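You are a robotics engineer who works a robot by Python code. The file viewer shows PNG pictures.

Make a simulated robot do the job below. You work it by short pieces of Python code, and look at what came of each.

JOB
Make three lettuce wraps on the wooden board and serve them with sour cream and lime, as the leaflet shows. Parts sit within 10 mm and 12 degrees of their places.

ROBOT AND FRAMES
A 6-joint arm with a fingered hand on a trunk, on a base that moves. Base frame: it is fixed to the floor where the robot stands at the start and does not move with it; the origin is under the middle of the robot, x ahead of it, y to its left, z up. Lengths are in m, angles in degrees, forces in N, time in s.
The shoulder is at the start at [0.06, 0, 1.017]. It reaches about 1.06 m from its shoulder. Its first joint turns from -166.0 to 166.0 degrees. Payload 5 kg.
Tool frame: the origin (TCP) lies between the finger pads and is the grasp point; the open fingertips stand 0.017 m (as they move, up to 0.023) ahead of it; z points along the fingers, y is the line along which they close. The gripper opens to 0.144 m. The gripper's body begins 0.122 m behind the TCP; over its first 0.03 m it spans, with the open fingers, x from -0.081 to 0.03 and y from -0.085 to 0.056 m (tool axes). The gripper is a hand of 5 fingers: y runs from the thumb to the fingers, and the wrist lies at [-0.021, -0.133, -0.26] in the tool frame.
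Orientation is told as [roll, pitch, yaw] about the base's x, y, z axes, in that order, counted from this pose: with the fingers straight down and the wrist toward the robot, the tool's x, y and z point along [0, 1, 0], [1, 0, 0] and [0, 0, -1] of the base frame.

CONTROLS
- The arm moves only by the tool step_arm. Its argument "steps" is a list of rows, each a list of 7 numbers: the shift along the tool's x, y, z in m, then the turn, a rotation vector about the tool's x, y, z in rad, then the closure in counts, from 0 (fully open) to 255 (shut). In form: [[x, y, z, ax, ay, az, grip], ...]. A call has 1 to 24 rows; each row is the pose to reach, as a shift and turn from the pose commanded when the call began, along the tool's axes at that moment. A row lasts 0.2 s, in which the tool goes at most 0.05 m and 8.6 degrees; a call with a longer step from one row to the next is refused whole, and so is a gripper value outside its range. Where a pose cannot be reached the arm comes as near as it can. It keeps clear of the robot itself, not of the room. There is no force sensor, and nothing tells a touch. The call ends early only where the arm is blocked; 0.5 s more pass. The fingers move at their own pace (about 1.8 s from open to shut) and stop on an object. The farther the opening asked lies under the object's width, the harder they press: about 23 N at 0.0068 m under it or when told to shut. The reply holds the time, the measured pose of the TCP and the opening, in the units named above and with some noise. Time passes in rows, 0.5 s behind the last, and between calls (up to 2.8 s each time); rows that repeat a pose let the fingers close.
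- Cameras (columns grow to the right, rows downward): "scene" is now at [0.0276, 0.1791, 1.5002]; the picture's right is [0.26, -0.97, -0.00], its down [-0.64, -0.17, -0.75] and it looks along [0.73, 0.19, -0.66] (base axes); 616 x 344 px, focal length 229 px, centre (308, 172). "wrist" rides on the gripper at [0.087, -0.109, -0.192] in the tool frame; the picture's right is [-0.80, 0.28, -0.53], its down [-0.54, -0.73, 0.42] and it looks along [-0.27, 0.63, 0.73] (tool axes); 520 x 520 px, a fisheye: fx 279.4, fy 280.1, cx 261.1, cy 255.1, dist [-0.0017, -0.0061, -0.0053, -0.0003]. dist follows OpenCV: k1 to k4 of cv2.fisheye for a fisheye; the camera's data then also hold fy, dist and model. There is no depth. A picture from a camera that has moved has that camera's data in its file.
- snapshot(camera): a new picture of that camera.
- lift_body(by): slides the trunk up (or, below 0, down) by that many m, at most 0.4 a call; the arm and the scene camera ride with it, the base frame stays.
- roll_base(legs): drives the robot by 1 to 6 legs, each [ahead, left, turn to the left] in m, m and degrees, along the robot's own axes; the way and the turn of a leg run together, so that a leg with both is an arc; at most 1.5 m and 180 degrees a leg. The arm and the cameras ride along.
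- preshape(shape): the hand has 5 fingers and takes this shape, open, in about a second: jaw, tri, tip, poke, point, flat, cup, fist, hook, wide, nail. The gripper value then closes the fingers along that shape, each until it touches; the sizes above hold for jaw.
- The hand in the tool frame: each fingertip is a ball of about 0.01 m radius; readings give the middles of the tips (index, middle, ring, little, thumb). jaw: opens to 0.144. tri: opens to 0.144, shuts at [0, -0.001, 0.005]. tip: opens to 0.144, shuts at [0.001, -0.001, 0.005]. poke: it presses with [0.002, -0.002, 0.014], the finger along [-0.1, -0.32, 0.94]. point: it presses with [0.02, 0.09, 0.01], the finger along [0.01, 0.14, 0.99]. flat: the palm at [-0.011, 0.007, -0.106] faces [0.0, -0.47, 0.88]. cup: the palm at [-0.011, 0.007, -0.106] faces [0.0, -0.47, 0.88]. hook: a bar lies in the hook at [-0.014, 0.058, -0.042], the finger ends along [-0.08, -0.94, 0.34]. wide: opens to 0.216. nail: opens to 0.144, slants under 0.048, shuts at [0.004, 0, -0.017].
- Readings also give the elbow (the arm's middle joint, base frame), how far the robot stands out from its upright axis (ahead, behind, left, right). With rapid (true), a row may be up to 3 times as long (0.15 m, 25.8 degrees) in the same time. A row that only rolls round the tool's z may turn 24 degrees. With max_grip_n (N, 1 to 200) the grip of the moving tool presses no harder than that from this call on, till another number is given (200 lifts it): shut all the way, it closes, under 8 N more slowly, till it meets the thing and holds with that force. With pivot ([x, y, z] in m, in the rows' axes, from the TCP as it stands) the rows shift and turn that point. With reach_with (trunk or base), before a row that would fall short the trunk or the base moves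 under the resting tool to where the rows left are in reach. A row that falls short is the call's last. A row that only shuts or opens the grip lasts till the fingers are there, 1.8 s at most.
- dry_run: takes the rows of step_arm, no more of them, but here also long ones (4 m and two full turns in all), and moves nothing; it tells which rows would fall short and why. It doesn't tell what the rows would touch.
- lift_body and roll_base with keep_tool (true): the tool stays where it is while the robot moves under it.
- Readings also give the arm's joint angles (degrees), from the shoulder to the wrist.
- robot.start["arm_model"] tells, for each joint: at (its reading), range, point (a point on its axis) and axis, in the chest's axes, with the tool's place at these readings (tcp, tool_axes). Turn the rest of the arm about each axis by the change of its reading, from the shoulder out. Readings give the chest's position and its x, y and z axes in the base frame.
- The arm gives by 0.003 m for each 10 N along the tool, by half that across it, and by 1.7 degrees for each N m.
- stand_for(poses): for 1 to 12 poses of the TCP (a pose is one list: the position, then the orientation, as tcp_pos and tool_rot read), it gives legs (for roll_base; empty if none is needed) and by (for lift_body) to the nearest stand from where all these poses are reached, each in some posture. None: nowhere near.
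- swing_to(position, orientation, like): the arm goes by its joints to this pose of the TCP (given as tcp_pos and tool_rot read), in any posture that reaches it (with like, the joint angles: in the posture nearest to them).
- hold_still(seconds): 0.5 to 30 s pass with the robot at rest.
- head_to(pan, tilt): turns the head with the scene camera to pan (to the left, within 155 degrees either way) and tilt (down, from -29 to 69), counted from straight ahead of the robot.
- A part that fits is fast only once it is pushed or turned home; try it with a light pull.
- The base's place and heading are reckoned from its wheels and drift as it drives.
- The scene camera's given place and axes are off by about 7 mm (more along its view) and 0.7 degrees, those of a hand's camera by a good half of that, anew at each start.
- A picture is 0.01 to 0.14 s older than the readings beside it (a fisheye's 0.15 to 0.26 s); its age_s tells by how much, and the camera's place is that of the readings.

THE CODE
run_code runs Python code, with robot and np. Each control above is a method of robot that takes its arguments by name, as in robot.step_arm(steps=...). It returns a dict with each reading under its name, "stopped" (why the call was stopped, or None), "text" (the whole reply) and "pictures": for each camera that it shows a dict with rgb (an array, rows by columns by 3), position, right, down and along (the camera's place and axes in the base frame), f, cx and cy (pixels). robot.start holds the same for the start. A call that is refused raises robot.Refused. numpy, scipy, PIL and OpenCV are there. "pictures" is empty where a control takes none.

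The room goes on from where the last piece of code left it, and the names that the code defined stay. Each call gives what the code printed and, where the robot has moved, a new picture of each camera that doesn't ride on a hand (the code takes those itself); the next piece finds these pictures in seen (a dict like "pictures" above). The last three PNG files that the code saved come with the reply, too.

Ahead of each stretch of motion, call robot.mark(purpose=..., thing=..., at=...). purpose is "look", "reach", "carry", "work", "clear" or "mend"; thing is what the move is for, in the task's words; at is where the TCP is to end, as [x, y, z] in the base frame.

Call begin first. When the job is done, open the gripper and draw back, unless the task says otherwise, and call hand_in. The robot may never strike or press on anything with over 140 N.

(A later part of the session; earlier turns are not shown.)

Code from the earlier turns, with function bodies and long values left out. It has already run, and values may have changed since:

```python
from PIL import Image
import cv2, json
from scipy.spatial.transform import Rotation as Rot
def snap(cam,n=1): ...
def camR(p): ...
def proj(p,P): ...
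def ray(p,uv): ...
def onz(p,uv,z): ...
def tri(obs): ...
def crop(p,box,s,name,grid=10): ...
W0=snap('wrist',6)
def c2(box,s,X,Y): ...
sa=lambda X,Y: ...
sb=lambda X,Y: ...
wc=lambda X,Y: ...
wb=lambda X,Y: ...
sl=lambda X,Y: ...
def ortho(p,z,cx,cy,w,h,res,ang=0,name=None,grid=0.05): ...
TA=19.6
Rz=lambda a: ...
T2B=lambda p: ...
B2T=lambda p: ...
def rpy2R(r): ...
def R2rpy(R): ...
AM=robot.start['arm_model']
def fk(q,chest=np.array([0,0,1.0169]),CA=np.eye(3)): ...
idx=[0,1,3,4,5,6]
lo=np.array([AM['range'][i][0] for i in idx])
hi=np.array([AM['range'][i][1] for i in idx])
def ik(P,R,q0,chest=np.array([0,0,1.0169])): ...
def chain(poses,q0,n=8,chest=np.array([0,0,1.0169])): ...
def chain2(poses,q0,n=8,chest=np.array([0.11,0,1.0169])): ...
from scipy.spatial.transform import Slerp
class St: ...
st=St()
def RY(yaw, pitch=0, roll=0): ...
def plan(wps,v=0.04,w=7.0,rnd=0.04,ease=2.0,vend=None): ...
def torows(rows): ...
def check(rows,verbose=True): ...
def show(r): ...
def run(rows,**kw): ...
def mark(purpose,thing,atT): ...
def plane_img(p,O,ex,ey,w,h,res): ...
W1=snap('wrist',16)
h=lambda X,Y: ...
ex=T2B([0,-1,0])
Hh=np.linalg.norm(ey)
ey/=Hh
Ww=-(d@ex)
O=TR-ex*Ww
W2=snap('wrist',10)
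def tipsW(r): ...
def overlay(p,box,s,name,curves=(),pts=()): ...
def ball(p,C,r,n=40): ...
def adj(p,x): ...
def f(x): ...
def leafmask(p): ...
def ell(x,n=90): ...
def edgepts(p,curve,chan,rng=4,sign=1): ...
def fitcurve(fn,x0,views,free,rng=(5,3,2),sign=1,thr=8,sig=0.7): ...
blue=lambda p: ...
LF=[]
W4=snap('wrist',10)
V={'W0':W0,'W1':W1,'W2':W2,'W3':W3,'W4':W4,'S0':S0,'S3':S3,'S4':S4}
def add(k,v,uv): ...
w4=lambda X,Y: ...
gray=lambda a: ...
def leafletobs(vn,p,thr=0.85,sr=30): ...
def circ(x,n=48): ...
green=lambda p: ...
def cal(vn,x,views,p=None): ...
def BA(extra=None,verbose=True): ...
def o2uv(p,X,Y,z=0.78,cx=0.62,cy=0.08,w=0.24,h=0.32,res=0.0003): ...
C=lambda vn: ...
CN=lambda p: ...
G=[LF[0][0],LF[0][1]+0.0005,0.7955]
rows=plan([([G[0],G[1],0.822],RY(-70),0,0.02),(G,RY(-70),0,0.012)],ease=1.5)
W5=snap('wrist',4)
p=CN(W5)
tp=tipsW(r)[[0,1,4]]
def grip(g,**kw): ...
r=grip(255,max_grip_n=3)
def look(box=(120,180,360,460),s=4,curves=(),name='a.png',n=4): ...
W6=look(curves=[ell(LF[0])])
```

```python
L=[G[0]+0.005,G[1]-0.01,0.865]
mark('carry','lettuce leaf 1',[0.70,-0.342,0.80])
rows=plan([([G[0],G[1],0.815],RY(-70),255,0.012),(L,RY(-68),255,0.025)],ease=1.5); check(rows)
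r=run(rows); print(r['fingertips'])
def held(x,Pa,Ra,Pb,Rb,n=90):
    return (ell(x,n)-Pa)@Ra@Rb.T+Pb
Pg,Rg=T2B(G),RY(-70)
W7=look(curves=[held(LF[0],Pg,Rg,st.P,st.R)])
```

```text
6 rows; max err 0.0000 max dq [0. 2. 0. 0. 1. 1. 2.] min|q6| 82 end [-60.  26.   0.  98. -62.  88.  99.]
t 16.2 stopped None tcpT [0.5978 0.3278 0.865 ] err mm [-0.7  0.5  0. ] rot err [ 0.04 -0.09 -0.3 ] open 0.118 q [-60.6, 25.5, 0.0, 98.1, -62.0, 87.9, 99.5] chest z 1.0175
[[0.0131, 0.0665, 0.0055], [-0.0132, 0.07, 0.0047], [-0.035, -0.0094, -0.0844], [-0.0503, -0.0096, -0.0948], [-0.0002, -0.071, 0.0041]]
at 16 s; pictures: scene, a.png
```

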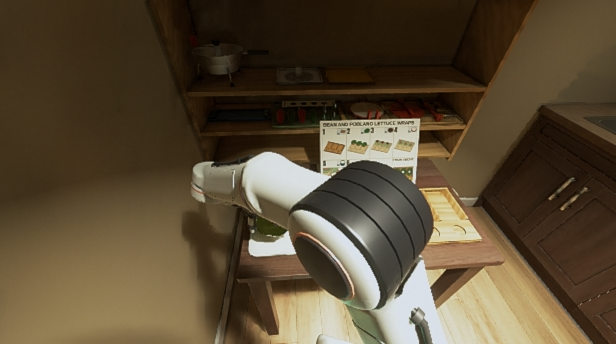

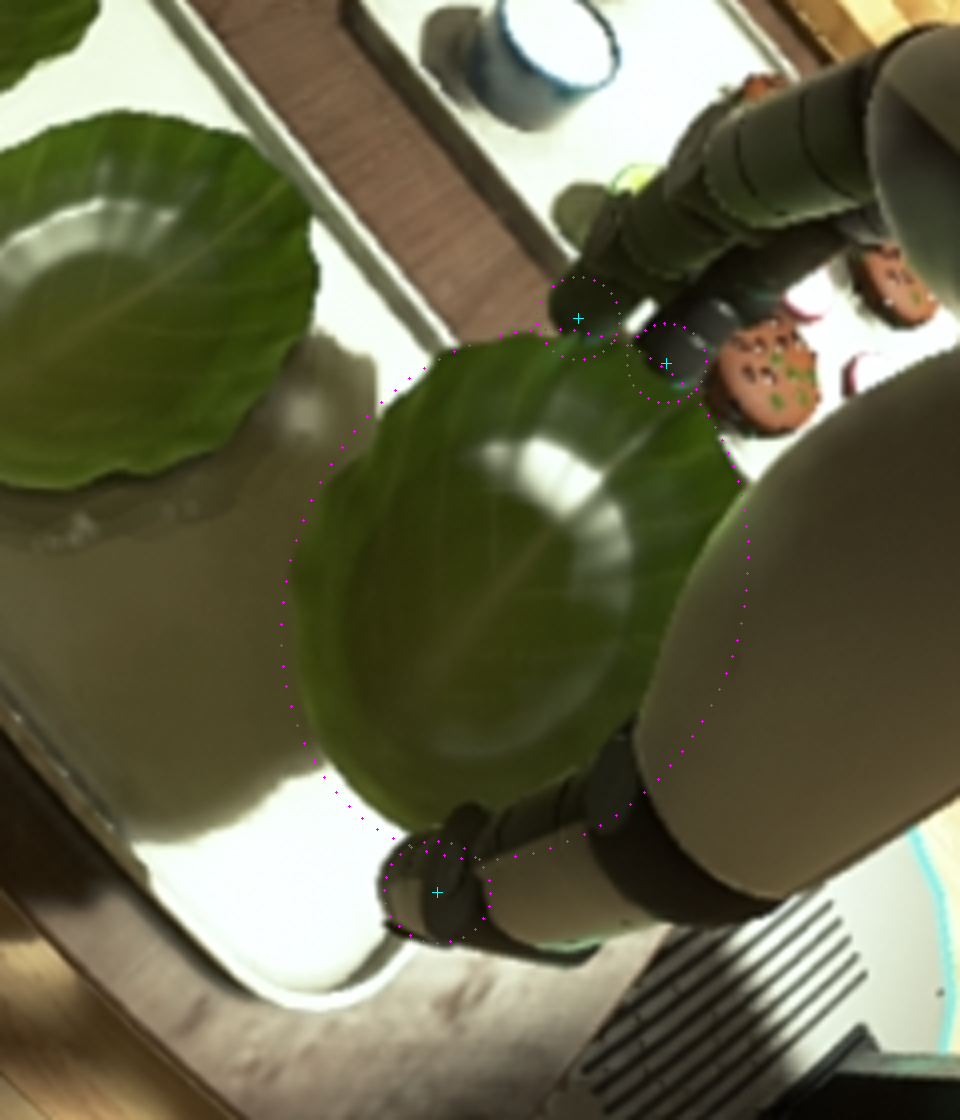

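```python
ps=[robot.snapshot(camera='wrist') for _ in range(3)]
print([(q['pictures']['wrist']['position'],q['pictures']['wrist']['age_s']) for q in ps], ps[0].keys())
prs=[(W0,robot.start)]+list(zip([W1,W2,W4,W5,W6,W7],[st.log[0][2],st.log[1][2],st.log[2][2],st.log[3][2],st.log[3][2],st.log[4][2]]))
M=[];RR=[]
for p,rr in prs:
    P=np.array(rr['tcp_pos']);R=rpy2R(rr['tool_rot']); M.append(R.T@(p['position']-P));RR.append(R.T@camR(p))
print(np.round(M,4)); 
Rm=Rot.from_matrix(np.array(RR)).mean(); print(np.degrees((Rm.inv()*Rot.from_matrix(np.array(RR))).as_rotvec()).round(2))
CP=np.array([0.087,-0.1086,-0.1923]);CR=Rm.as_matrix()
def camat(w,P,R,dz=0):
    """the calibrated wrist camera for a tool pose"""
    q=dict(w);q['position']=P+R@(CP+CR@st.x[:3]+[0,0,dz]);q['right'],q['down'],q['along']=(R@CR@Rot.from_rotvec(st.x[3:6]).as_matrix()).T
    return q
w=snap('wrist',6);p=camat(w,st.P,st.R);tp=st.P+np.array(r['fingertips'])[[0,1,4]]@st.R.T
overlay(p,(120,180,360,460),4,'a.png',[ball(p,c,.01,24) for c in tp]+[held(LF[0],Pg,Rg,st.P,st.R)],tp)
print(p['position']-CN(w)['position'],np.degrees(Rot.from_matrix(camR(p)@camR(CN(w)).T).as_rotvec()))
a=ortho(p,0.865-0.002,L[0],L[1],0.2,0.2,0.0003,TA,None,0.02)
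p5=camat(W5,Pg,Rg);b=ortho(p5,0.7955-0.002,G[0],G[1],0.2,0.2,0.0003,TA,None,0.02)
Image.fromarray(np.hstack([a,b])).save('b.png')
```

```text
[(array([0.4492, 0.6476, 1.0564]), 0.163), (array([0.4492, 0.6476, 1.0564]), 0.163), (array([0.4492, 0.6476, 1.0564]), 0.163)] dict_keys(['stopped', 'text', 'taken', 'pictures'])
[[ 0.0873 -0.108  -0.1928]
 [ 0.0862 -0.1081 -0.1939]
 [ 0.0874 -0.1072 -0.1922]
 [ 0.0877 -0.1092 -0.1935]
 [ 0.0877 -0.1096 -0.1921]
 [ 0.0877 -0.1096 -0.1925]
 [ 0.0886 -0.1065 -0.1912]]
[[ 0.02  0.02  0.05]
 [-0.01  0.03 -0.03]
 [-0.06 -0.01 -0.1 ]
 [ 0.    0.13 -0.04]
 [ 0.02 -0.09  0.04]
 [ 0.01 -0.12  0.03]
 [ 0.01  0.05  0.04]]
[-0.0021756   0.00047842  0.00089442] [-0.02294988  0.10286369  0.34697855]
at 16 s; pictures: a.png, b.png
```

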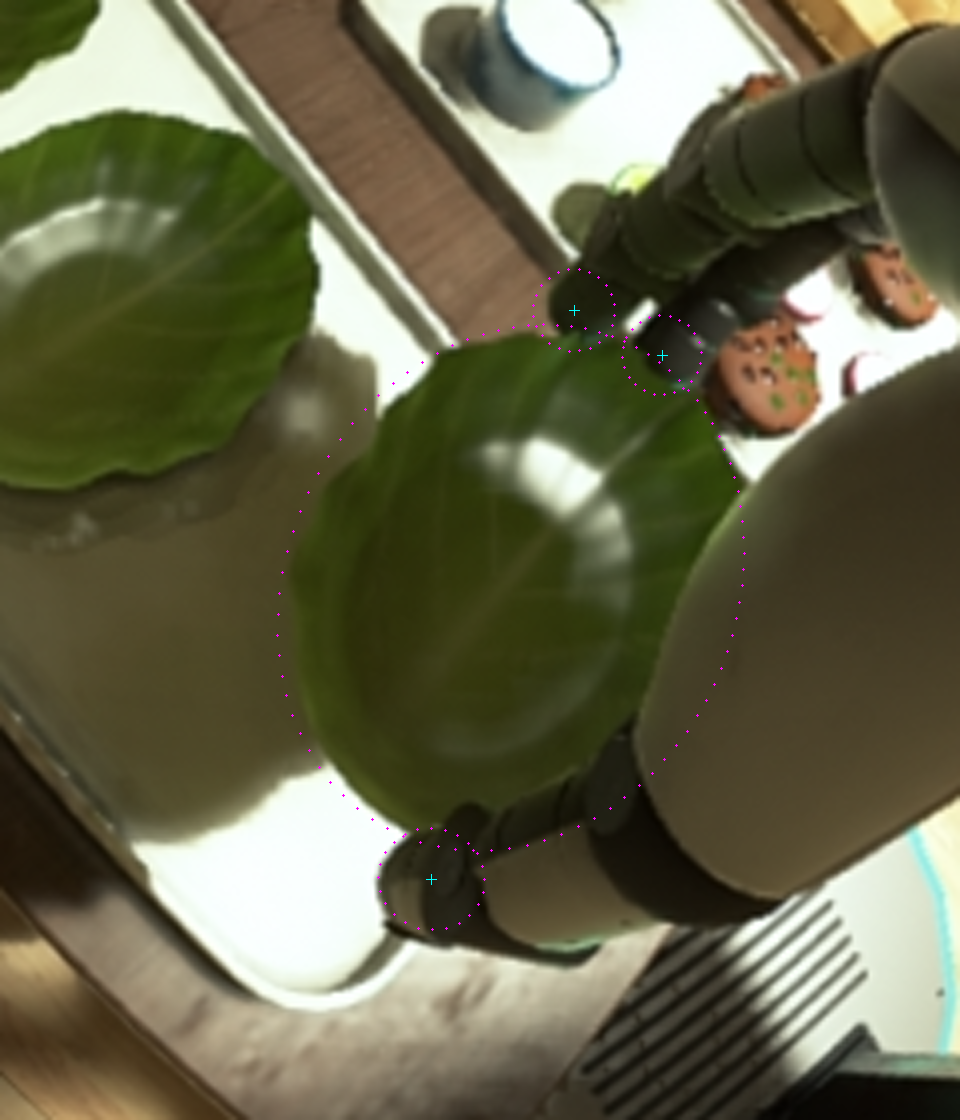

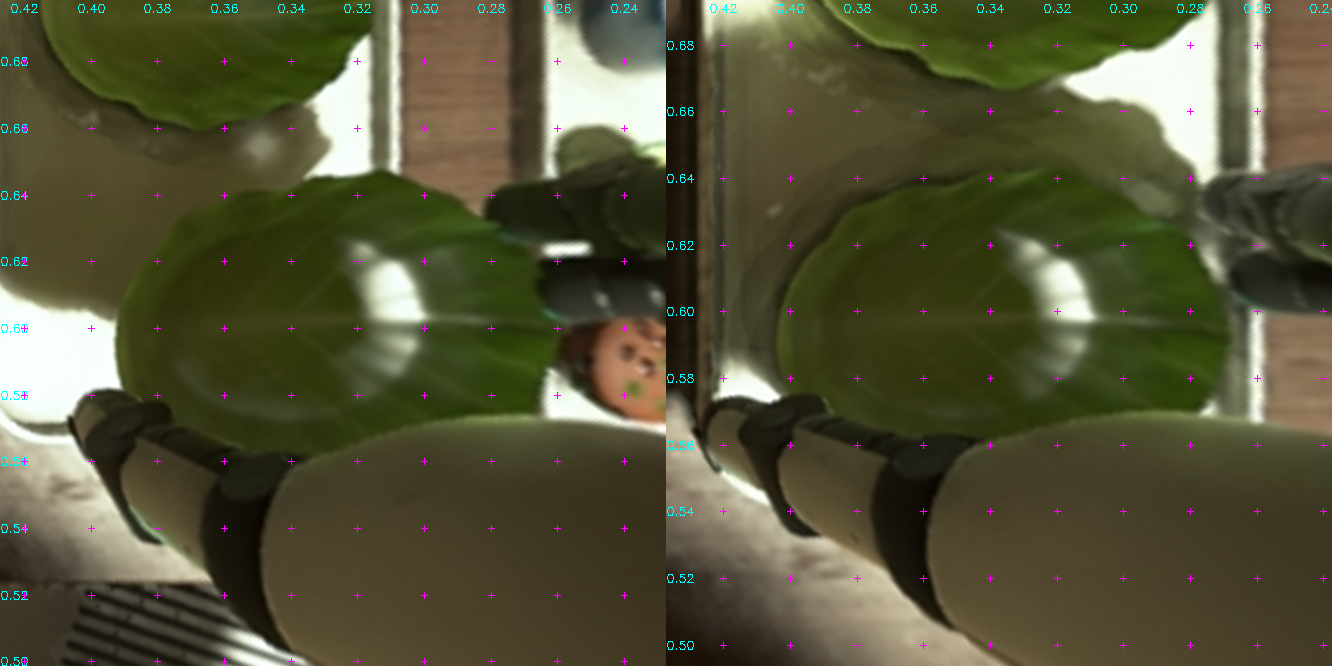

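```python
BAY={'R':np.array([0.702,-0.3424]),'M':np.array([0.7022,-0.2359]),'L':np.array([0.7027,-0.1300])}
def RL(yaw,tilt):  # tilt>0 raises the finger side
    return RY(yaw)@Rot.from_euler('x',-tilt,degrees=True).as_matrix()
print((RL(22,3)@[0,1,0]).round(3))
Pl=np.r_[BAY['R']+[-0.001,0.002],0.842]
rows=plan([([0.63,0.15,0.885],RY(-35),255),([0.69,-0.25,0.875],RL(18,2),255),(Pl,RL(22,3),255,0.025)],v=0.04,ease=2.5); check(rows)
r=run(rows)
W8=snap('wrist',8);S8=snap('scene',4)
crop(W8,(0,0,520,520),2,'a.png',20)
_=ortho(CN(W8),0.785,0.68,-0.26,0.42,0.32,0.0004,TA,'b.png',0.02)
```

```text
[0.747 0.663 0.052]
22 rows; max err 0.0000 max dq [ 7.  5.  0.  8. 30.  9. 38.] min|q6| 16 end [  28.   48.    0.   67.   26.   69. -110.]
t 21.5 stopped None tcpT [ 0.6994 -0.3408  0.8414] err mm [-1.6 -0.4 -0.6] rot err [-0.11 -0.26 -0.51] open 0.118 q [27.6, 46.5, 0.0, 68.4, 26.9, 67.6, -110.1] chest z 1.0172
at 22 s; pictures: scene, a.png, b.png
```

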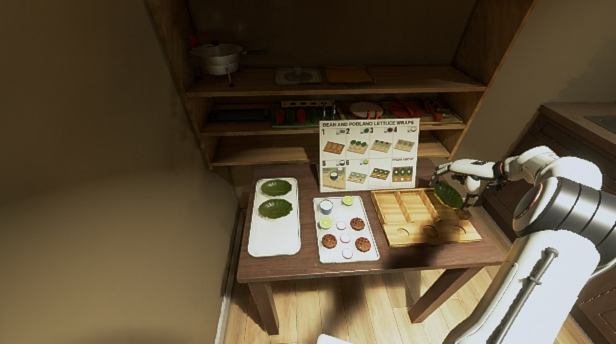

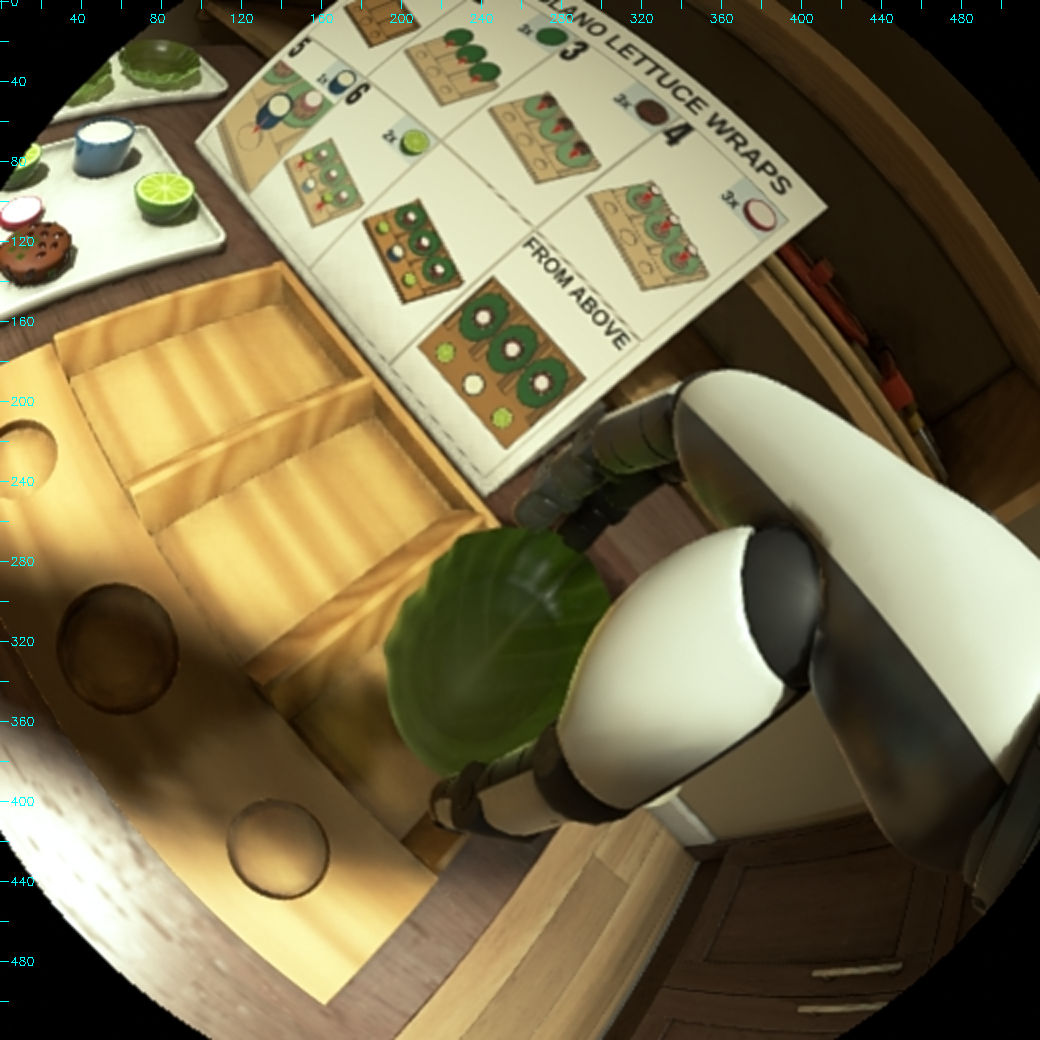

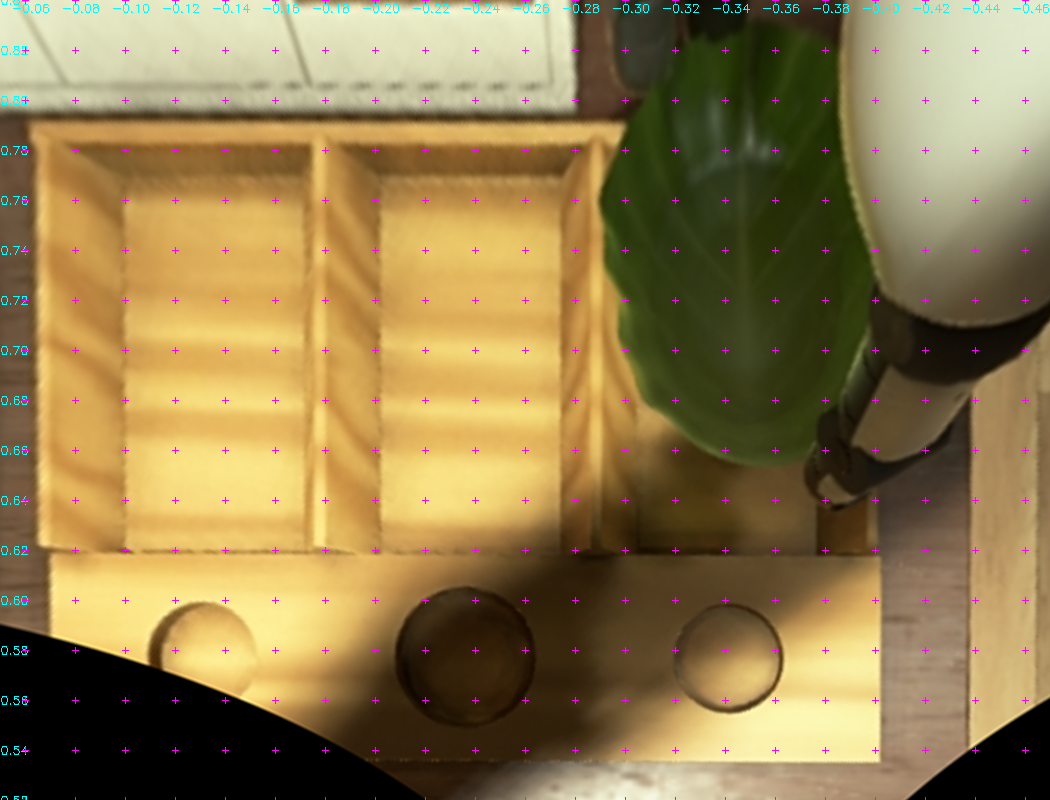

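```python
V['W8']=W8
print(leafletobs('W8',CN(W8)))
p=CN(W8)
lum=lambda p:p['rgb'].astype(float).mean(2)
def o2(p,X,Y,z,cx,cy,w,h,res): return o2uv(p,X,Y,z,cx,cy,w,h,res)
a=(0.785,0.68,-0.26,0.42,0.32,0.0004)
add('hC','W8',o2(p,466,656,*a));add('hR','W8',o2(p,729,658,*a));add('bFR','W8',o2(p,882,763,*a));add('bBL','W8',o2(p,28,120,*a));add('lime','W8',h(164,187));add('lBL','W8',h(195,143));add('lTR','W8',h(827,209));add('cup','W8',h(104,131))
s=BA()
for k in ['bFL','bFR','bBL','hL','hC','hR','tabFR','lime','cup','leaf1','leaf2']:print(k,st.X[k].round(4))
p=camat(W8,st.P,st.R)
a=ortho(p,st.P[2]-0.002,Pl[0],Pl[1],0.2,0.2,0.0003,TA,None,0.02)
Image.fromarray(a).save('b.png')
S8c=CN(S8);tp=tipsW(r)[[0,1,4]]
st.gamma=0.7;overlay(S8c,(410,150,500,230),12,'a.png',[ball(S8c,c,.01,24) for c in tp],tp);st.gamma=1
Image.fromarray(plane_img(C('W8'),O+ex*Ww*0.72+ey*Hh*0.6,ex,ey,Ww*0.3,Hh*0.4,0.00012)).save('c.png')
```

```text
14
rms 0.44 mount shift tool mm [ 1.4  3.2 -0.5] +- [0.9 0.9 3.7] rot [0.28 0.25 0.13] odo [-0.0002  0.0005 -0.0025]
bFL [ 0.5383 -0.0693  0.7825]
bFR [ 0.5353 -0.4033  0.7844]
bBL [ 0.7853 -0.0698  0.7912]
hL [ 0.5786 -0.1299  0.7828]
hC [ 0.5785 -0.2361  0.7823]
hR [ 0.5776 -0.3423  0.7835]
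tabFR [ 0.4611 -0.4462  0.7673]
lime [0.7395 0.0374 0.7928]
cup [0.7146 0.131  0.8022]
leaf1 [0.7194 0.3311 0.7934]
leaf2 [0.832  0.3299 0.7946]
at 22 s; pictures: b.png, a.png, c.png
```

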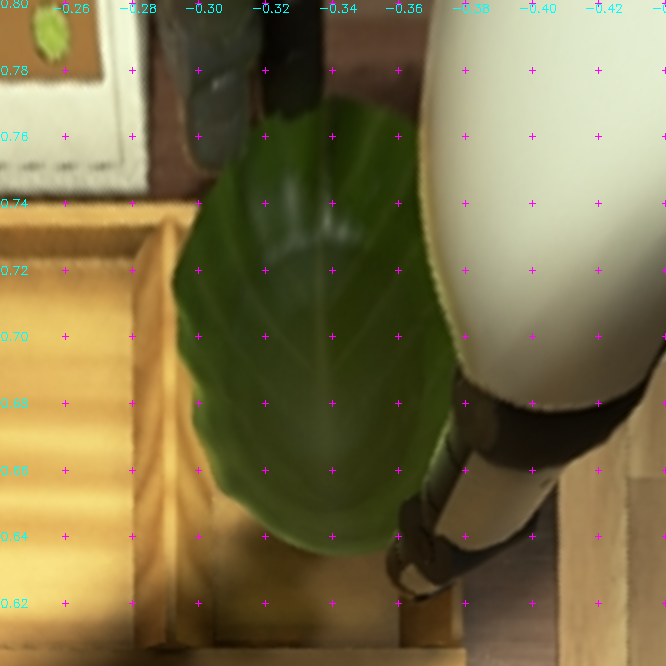

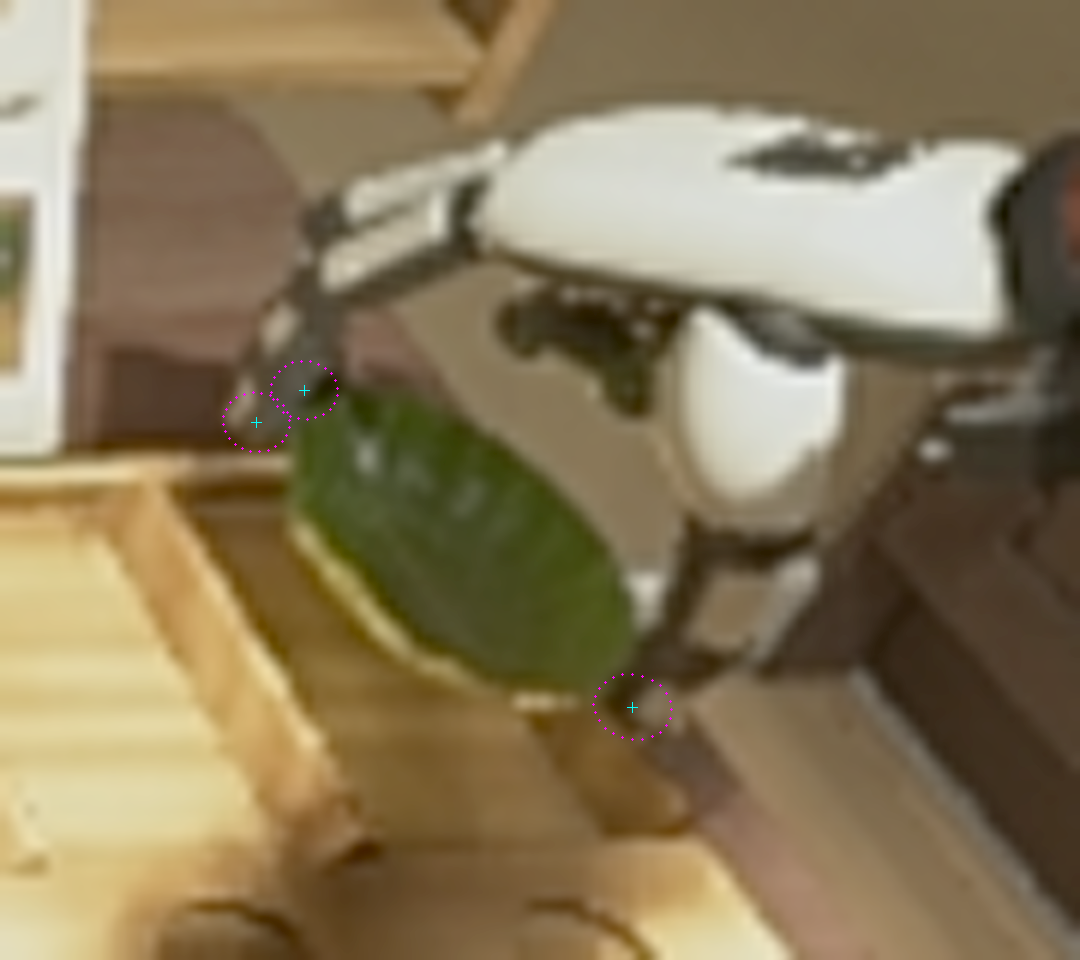

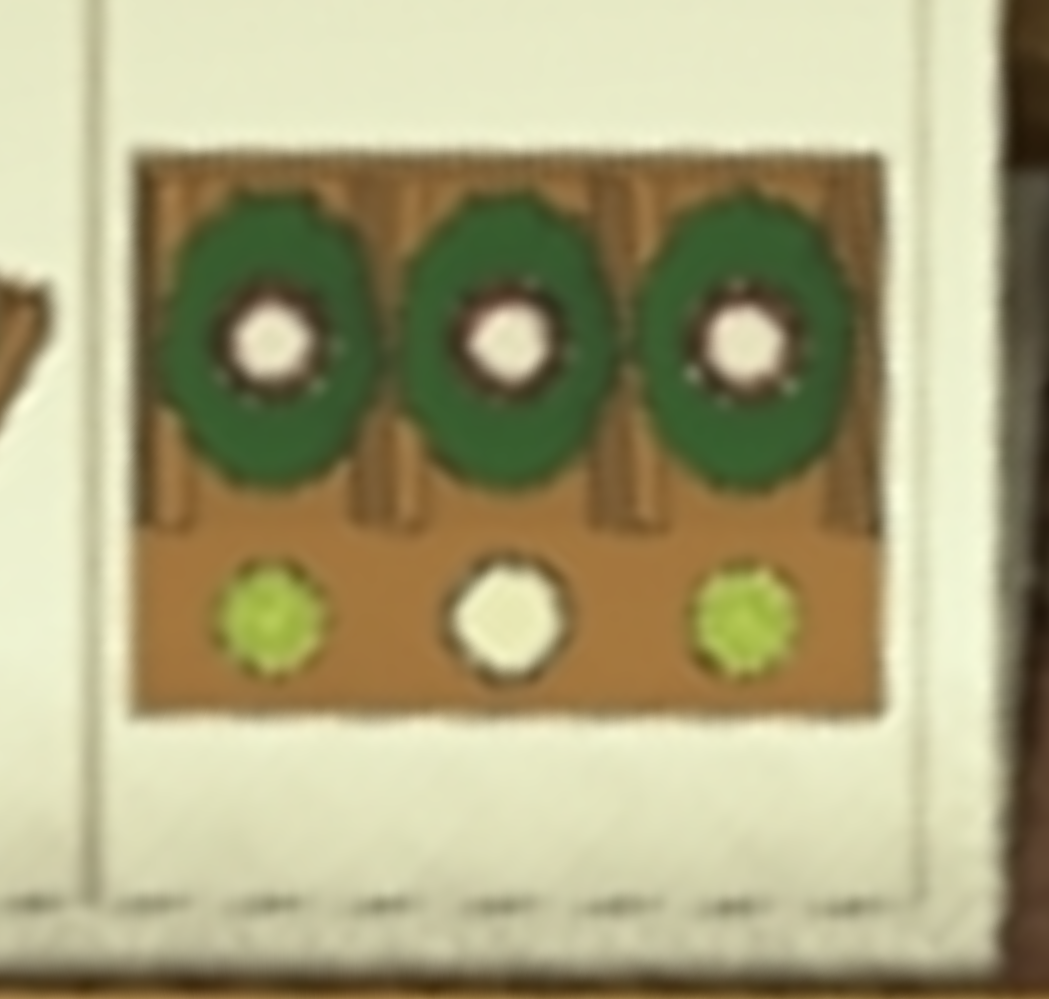

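```python
BAY={'R':np.array([0.7012,-0.3430]),'M':np.array([0.7017,-0.2367]),'L':np.array([0.7021,-0.1305])}
Pl=[0.701,-0.342,0.8035]
mark('carry','lettuce leaf 1',Pl)
r=run(plan([([Pl[0],Pl[1],0.816],RL(22,3),255,0.015),(Pl,RL(22,3),255,0.008)],ease=1.5)); print(r['fingertips'])
W9=look()
mark('clear','lettuce leaf 1',Pl)
r=grip(16)
Wa=look(name='b.png',curves=[ell([*BAY['R'],0.798,0.066,0.049,0])])
```

```text
t 23.4 stopped None tcpT [ 0.7    -0.3428  0.8033] err mm [-1.  -0.8 -0.2] rot err [-0.09 -0.04 -0.11] open 0.1179 q [27.7, 49.9, 0.0, 68.1, 29.0, 65.5, -112.5] chest z 1.0172
[[0.0131, 0.0665, 0.0055], [-0.0132, 0.07, 0.0047], [-0.035, -0.0094, -0.0844], [-0.0503, -0.0096, -0.0948], [-0.0002, -0.071, 0.0041]]
t 24.9 stopped None tcpT [ 0.7011 -0.3428  0.8019] err mm [ 0.1 -0.8 -1.6] rot err [-0.11 -0.26  0.09] open 0.1355 q [27.6, 49.9, 0.0, 68.3, 29.1, 65.4, -112.5] chest z 1.0172
tips [0.0123, 0.0781, 0.0055] [-0.0133, 0.0767, 0.0048] [-0.0001, -0.078, 0.0037]
at 25 s; pictures: scene, a.png, b.png
```

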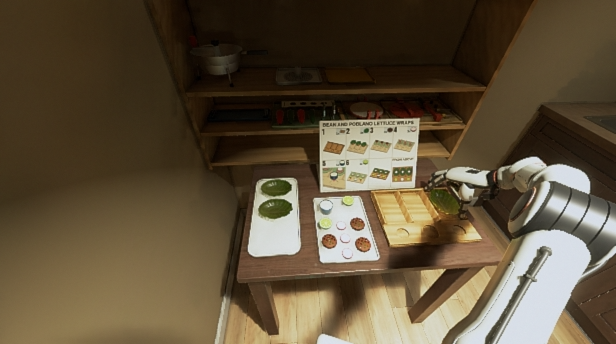

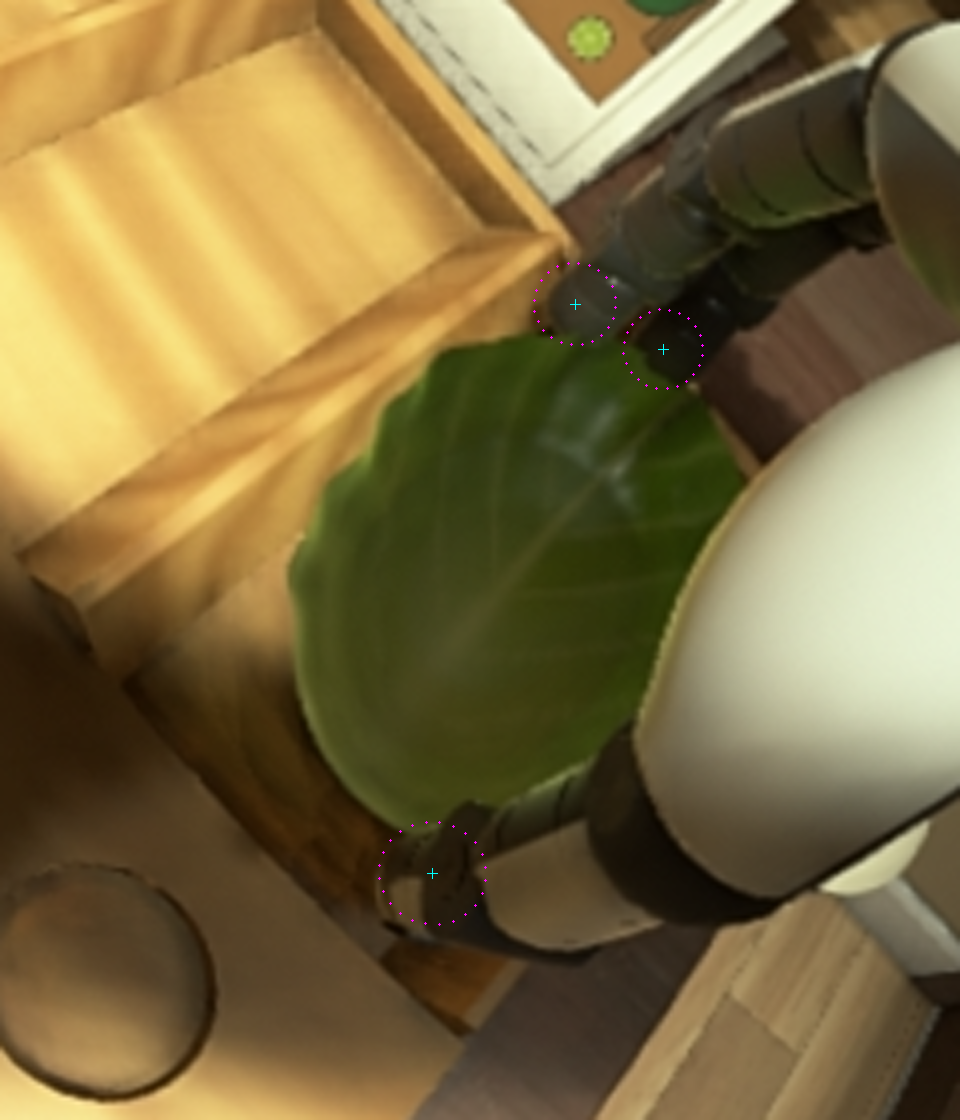

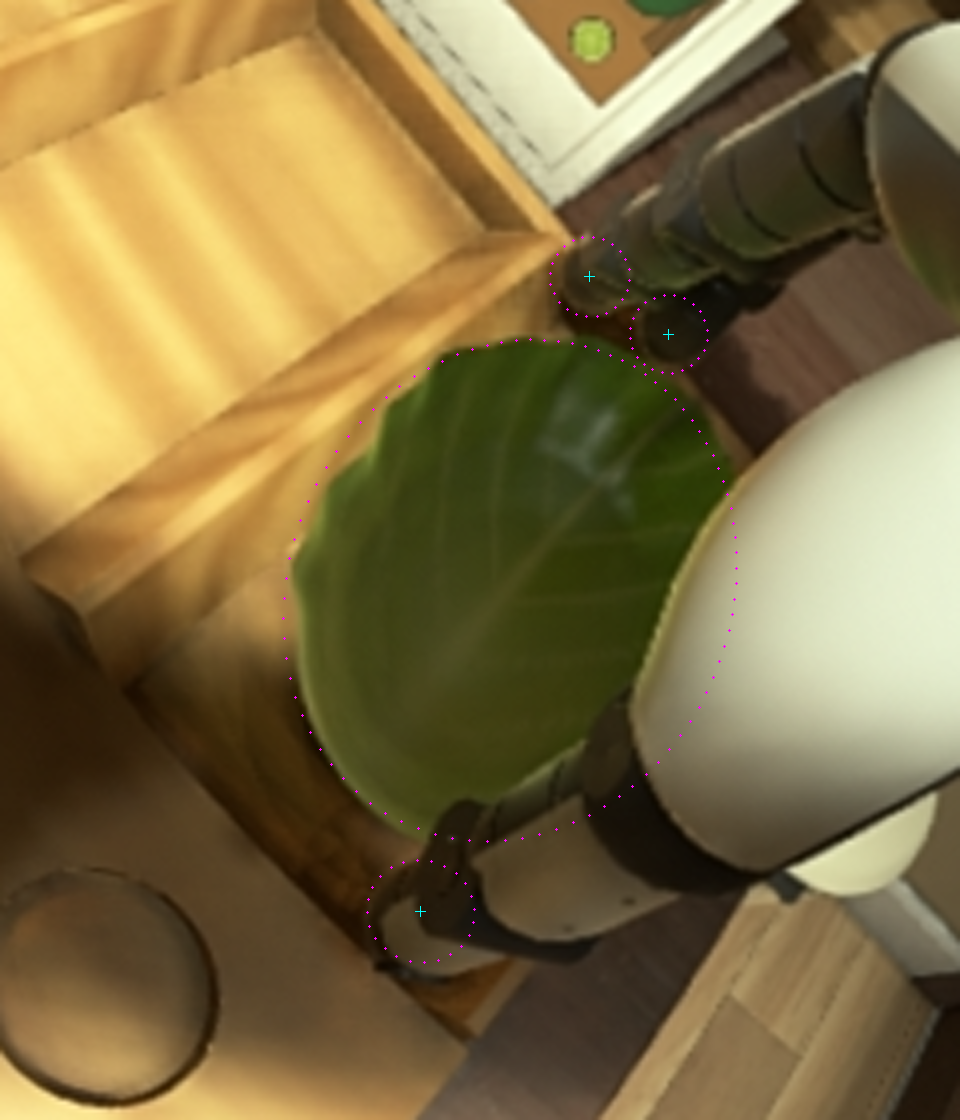

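```python
# faster IK for planning
def fkJ(q,chest):
    R=np.eye(3);t=np.zeros(3);ps=[];ax=[]
    for i in idx:
        p=np.array(AM['point'][i]);a=np.array(AM['axis'][i]);a=a/np.linalg.norm(a)
        ps.append(R@p+t);ax.append(R@a)
        Ri=cv2.Rodrigues(a*np.radians(q[i]-AM['at'][i]))[0];t=R@(p-Ri@p)+t;R=R@Ri
    P=R@np.array(AM['tcp'])+t;ax=np.array(ax)
    return P+chest,R@np.array(AM['tool_axes']).T,np.vstack([np.cross(ax,P-np.array(ps)).T*5,ax.T])
def ik(P,R,q0,chest):
    q=np.array(q0,float)
    for _ in range(60):
        p,r_,J=fkJ(q,chest);e=np.r_[(P-p)*5,Rot.from_matrix(R@r_.T).as_rotvec()]
        if np.linalg.norm(e)<2e-4:break
        d=np.linalg.solve(J.T@J+1e-4*np.eye(6),J.T@e);d*=min(1,0.3/np.abs(d).max())
        q[idx]=np.clip(q[idx]+np.degrees(d),lo,hi)
    return q,np.linalg.norm(e)
H2=[LF[1][0],LF[1][1],0.84]; y2=-91.5+21
for via in [([0.71,-0.20,0.875],5,[0.72,0.20,0.875],-55),([0.71,-0.20,0.875],-10,[0.72,0.20,0.875],-65),([0.72,-0.22,0.875],15,[0.73,0.20,0.875],-45),([0.70,-0.25,0.875],-20,[0.71,0.20,0.875],-68)]:
    rows=plan([([0.701,-0.342,0.845],RL(22,3),8,0.02),(via[0],RY(via[1]),0),(via[2],RY(via[3]),0),(H2,RY(y2),0,0.03)],v=0.045,w=8,ease=2); check(rows)
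for ch in (1.017,0.87):
  print('chest',ch)
  for P in ([0.52,0.085,0.78],[0.57,0.14,0.78],[0.545,0.025,0.78],[0.63,0.03,0.78],[0.63,0.03,0.86],[0.70,-0.13,0.80],[0.70,-0.34,0.80],[0.58,-0.13,0.8],[0.58,-0.34,0.8]):
    o=[];q=np.array([-20,20,0,110,-65,60,100.])
    for yaw in range(-90,91,15):
        best=None
        for qq in (q,[0,20,0,110,20,40,-60.]):
            q1,e=ik(T2B(P),RY(yaw),qq,np.r_[st.last['chest position'][:2],ch])
            if e<1e-3 and q1[5]>0: best=q1;break
        if best is not None: q=best
        o.append('%4s'%('--' if best is None else int(best[5])))
    print(P,' '.join(o))
```

```text
21 rows; max err 0.0002 max dq [ 7.  7.  0.  9. 28. 10. 38.] min|q6| 20 end [-54.  43.   0.  73. -64.  92.  90.]
22 rows; max err 0.0002 max dq [ 7.  6.  0.  9. 25. 10. 33.] min|q6| 20 end [-54.  43.   0.  73. -64.  92.  90.]
21 rows; max err 0.0002 max dq [ 7.  5.  0.  7. 27. 10. 36.] min|q6| 20 end [-54.  43.   0.  73. -64.  92.  90.]
24 rows; max err 0.0002 max dq [ 7.  5.  0.  7. 20.  9. 27.] min|q6| 21 end [-54.  43.   0.  73. -64.  92.  90.]
chest 1.017
[0.52, 0.085, 0.78]   68   59   49   38   --   --   --   --   29   40   50   60   69
[0.57, 0.14, 0.78]   74   65   54   43   31   18    6   10   22   34   46   57   67
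[0.545, 0.025, 0.78]   64   54   43   32   19    7   11   23   34   46   56   66   75
[0.63, 0.03, 0.78]   69   57   45   33   20    6    7   20   33   45   57   68   79
[0.63, 0.03, 0.86]   77   65   53   39   25   14   14   26   39   52   65   77   88
[0.7, -0.13, 0.8]   64   51   37   23   11   10   22   36   49   63   77   90  104
[0.7, -0.34, 0.8]   56   42   28   19   19   29   43   57   73   91   --   --   --
[0.58, -0.13, 0.8]   56   44   31   17    3   10   24   37   50   61   73   83   93
[0.58, -0.34, 0.8]   44   31   17    8   16   29   43   56   70   84   98  112   --
chest 0.87
[0.52, 0.085, 0.78]   90   79   68   56   42   31   26   33   44   56   68   79   88
[0.57, 0.14, 0.78]   94   84   72   59   46   33   25   27   37   49   61   73   84
[0.545, 0.025, 0.78]   84   73   60   47   34   25   27   37   50   62   73   84   94
[0.63, 0.03, 0.78]   86   73   60   47   34   25   25   34   47   60   72   85   96
[0.63, 0.03, 0.86]   97   84   71   58   46   38   39   46   57   70   82   95  108
[0.7, -0.13, 0.8]   80   66   52   40   31   31   39   51   64   78   93  108  124
[0.7, -0.34, 0.8]   71   56   45   38   38   46   58   72   89  110   --   --   --
[0.58, -0.13, 0.8]   73   60   46   34   27   30   40   52   65   78   90  102  113
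[0.58, -0.34, 0.8]   59   46   35   30   34   44   57   71   85  100  116   --   --
at 25 s; pictures: none, as the robot has not moved
```

```python
def plan2(wps,v=0.045,w=8.0,wq=17.,ease=2.0,sm=1.5):
    """like plan, with rounded corners and timing that also respects joint speed"""
    Ps=[st.P]+[T2B(x[0]) for x in wps]; Rs=[st.R]+[x[1] for x in wps]; Gs=[st.g]+[x[2] for x in wps]
    Vs=[x[3] if len(x)>3 else v for x in wps];T=[0]
    for i in range(len(wps)):
        d=np.linalg.norm(Ps[i+1]-Ps[i]); a=np.degrees(Rot.from_matrix(Rs[i+1]@Rs[i].T).magnitude())
        T.append(T[-1]+max(d/Vs[i],a/w,0.5))
    T=np.array(T);sl=Slerp(T,Rot.from_matrix(np.array(Rs)))
    ts=np.linspace(0,T[-1],int(T[-1]*4)+2);q=np.array(st.last['joint angles'],float);ch=np.array(st.last['chest position']);tt=[0]
    pos=lambda t:np.stack([np.interp(t,T,[p[j] for p in Ps]) for j in range(3)],-1)
    q,_=ik(st.P,st.R,q,ch)
    for a,b in zip(ts[:-1],ts[1:]):
        q1,_=ik(pos(b),sl(b).as_matrix(),q,ch);tt.append(tt[-1]+max(b-a,np.abs(q1-q).max()/wq));q=q1
    n=int(np.ceil(tt[-1]+ease));sc=tt[-1]/(n-ease);rows=[]
    for k in range(1,n+1):
        t=np.interp(np.clip((k-np.linspace(0,ease,21))*sc,0,tt[-1]),tt,ts);t=np.clip(t,0,T[-1])
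        rows.append((pos(t).mean(0),sl(t).mean().as_matrix(),int(round(np.interp(t,T,Gs).mean()))))
    return rows
rows=plan2([([0.701,-0.342,0.84],RL(22,3),10,0.022),([0.71,-0.24,0.92],RY(0),0),([0.73,0.19,0.92],RY(-55),0),(H2,RY(y2),0,0.04)],v=0.048,w=8.3,wq=20); check(rows)
if len(rows)<=24:
    mark('reach','lettuce leaf 2',H2); r=run(rows)
    W10=snap('wrist',8);S10=snap('scene',6)
    crop(W10,(0,0,520,520),2,'a.png',20)
```

```text
21 rows; max err 0.0002 max dq [ 7.  7.  0.  8. 14. 10. 20.] min|q6| 27 end [-54.  43.   0.  73. -64.  92.  90.]
t 30.3 stopped None tcpT [0.7215 0.3301 0.8393] err mm [ 2.3 -1.  -0.7] rot err [ 0.06  0.13 -0.2 ] open 0.1401 q [-53.6, 43.3, 0.0, 72.8, -64.1, 92.7, 89.5] chest z 1.0175
at 30 s; pictures: scene, a.png
```

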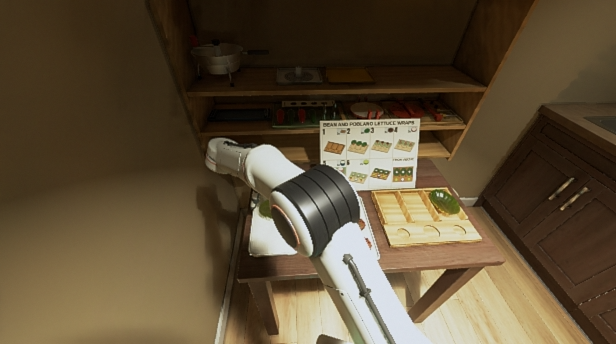

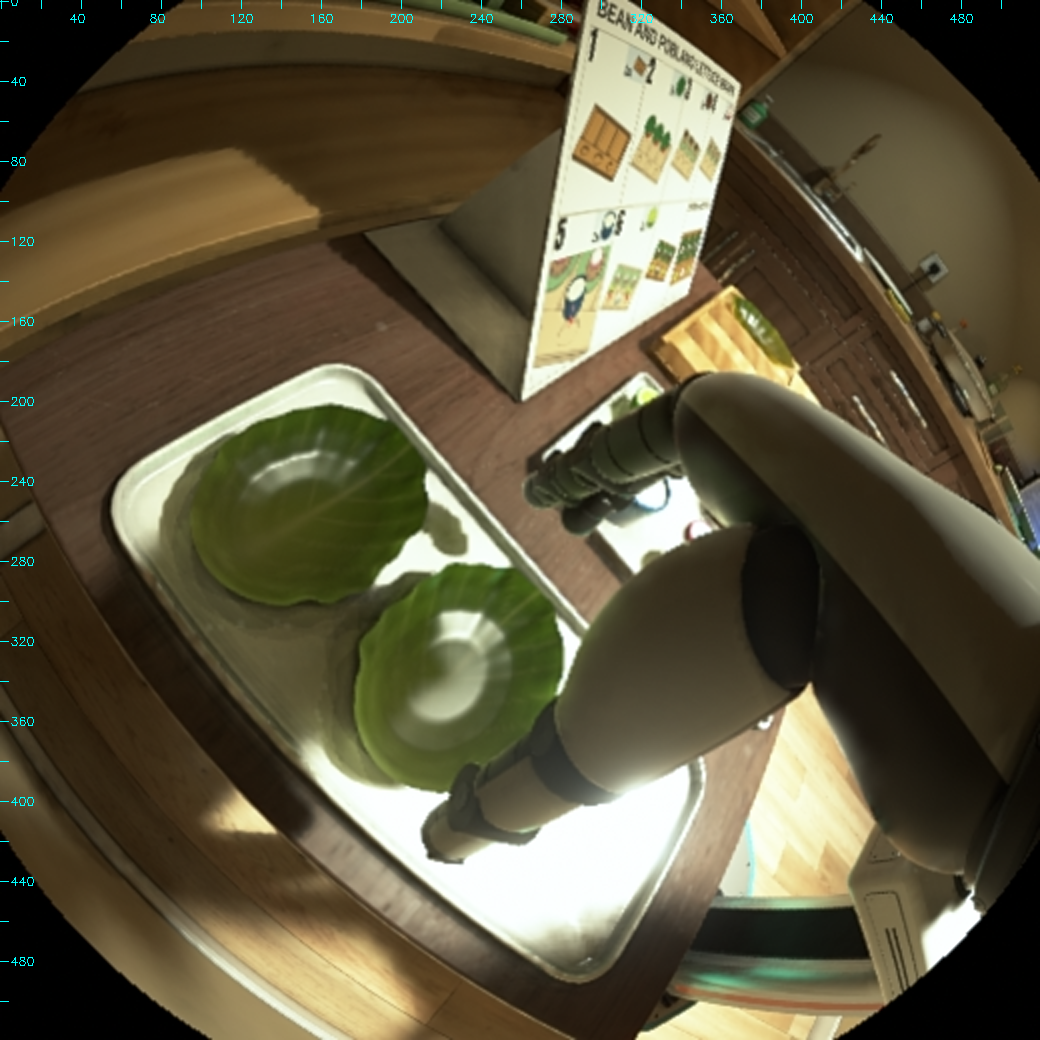

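```python
p=CN(W10);p2=camat(W10,st.P,st.R)
for i in (1,2):
  for pp in (p,p2):
    x=LF[i].copy();x[2:5]=[0.7935,0.0665,0.0497]
    x,m,n=fitcurve(ell,x,[(pp,blue(pp))],[0,1,5],rng=(5,3,2),thr=5);print(i,x.round(4),round(m,2),n)
  x,m,n=fitcurve(ell,LF[i],[(pp,blue(pp)) for pp in (p,C('W2'),C('W4'),C('S0'))],[0,1,2,3,4,5],rng=(3,2,2),thr=5);print(' all',x.round(4),round(m,2),n)
_=ortho(p,0.7935,0.775,0.33,0.22,0.28,0.0003,TA,'a.png',0.02)
print(r['fingertips'])
```

```text
1 [ 7.18400e-01  3.31300e-01  7.93500e-01  6.65000e-02  4.97000e-02
 -9.17065e+01] 0.74 79
1 [ 7.15000e-01  3.32500e-01  7.93500e-01  6.65000e-02  4.97000e-02
 -9.14121e+01] 0.75 80
 all [ 7.18800e-01  3.30700e-01  7.93600e-01  6.68000e-02  5.01000e-02
 -9.14337e+01] 0.43 345
2 [ 8.31800e-01  3.30700e-01  7.93500e-01  6.65000e-02  4.97000e-02
 -9.44468e+01] 0.87 88
2 [ 8.28500e-01  3.30700e-01  7.93500e-01  6.65000e-02  4.97000e-02
 -9.61751e+01] 0.6 87
 all [ 8.31800e-01  3.29600e-01  7.94600e-01  6.66000e-02  4.93000e-02
 -9.62926e+01] 0.39 357
[[0.0122, 0.0822, 0.005], [-0.0131, 0.0821, 0.0051], [-0.035, -0.0102, -0.0794], [-0.0507, -0.013, -0.0878], [-0.0003, -0.0832, 0.0033]]
at 30 s; pictures: a.png
```

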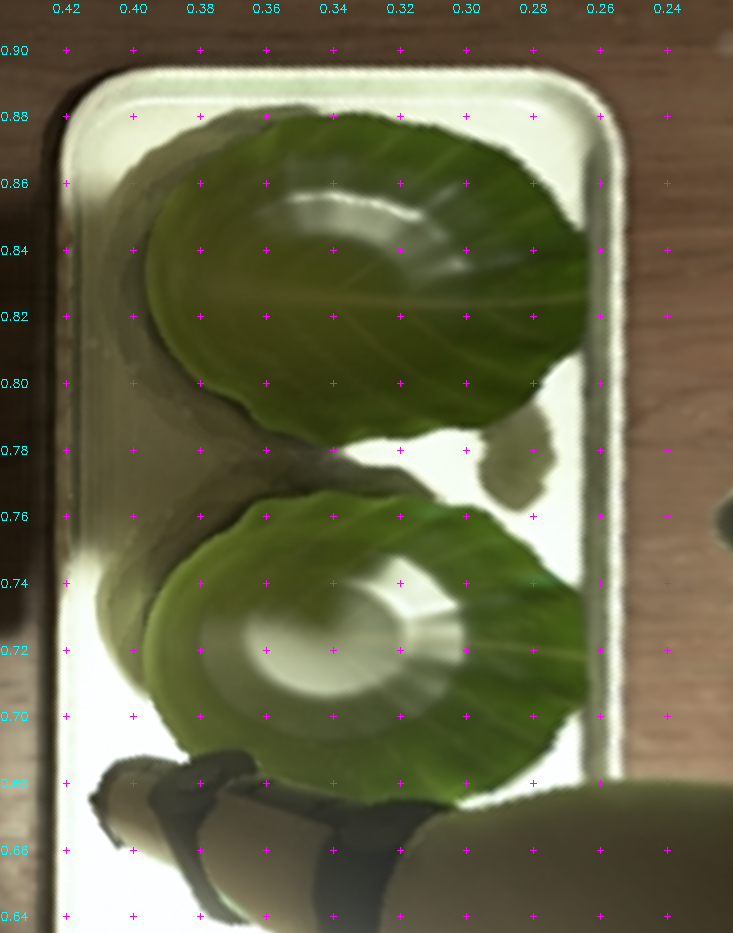

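```python
G=[0.7177,0.3315,0.7955];LF[1]=np.array([0.7186,0.331,0.7935,0.0665,0.0497,-91.5]);LF[2]=np.array([0.8318,0.330,0.7935,0.0665,0.0497,-95])
mark('reach','lettuce leaf 2',G)
r=run(plan([([G[0],G[1],0.818],RY(y2),0,0.02),(G,RY(y2),0,0.012)],ease=1.5))
Wa=look(curves=[ell(LF[1])])
r=grip(255,max_grip_n=3)
Wb=look(curves=[ell(LF[1])],name='b.png')
```

```text
t 31.7 stopped None tcpT [0.7181 0.33   0.7945] err mm [ 0.4 -1.5 -1. ] rot err [ 0.06  0.13 -0.2 ] open 0.1401 q [-53.8, 46.1, 0.0, 74.9, -62.8, 87.8, 94.6] chest z 1.0175
t 33.0 stopped None tcpT [0.7182 0.3301 0.7948] err mm [ 0.5 -1.4 -0.7] rot err [ 0.06  0.13 -0.2 ] open 0.1236 q [-53.8, 46.1, 0.0, 74.9, -62.8, 87.8, 94.6] chest z 1.0175
tips [0.011, 0.0695, 0.0061] [-0.0123, 0.0657, 0.0044] [-0.0008, -0.0806, 0.0042]
at 33 s; pictures: scene, a.png, b.png
```

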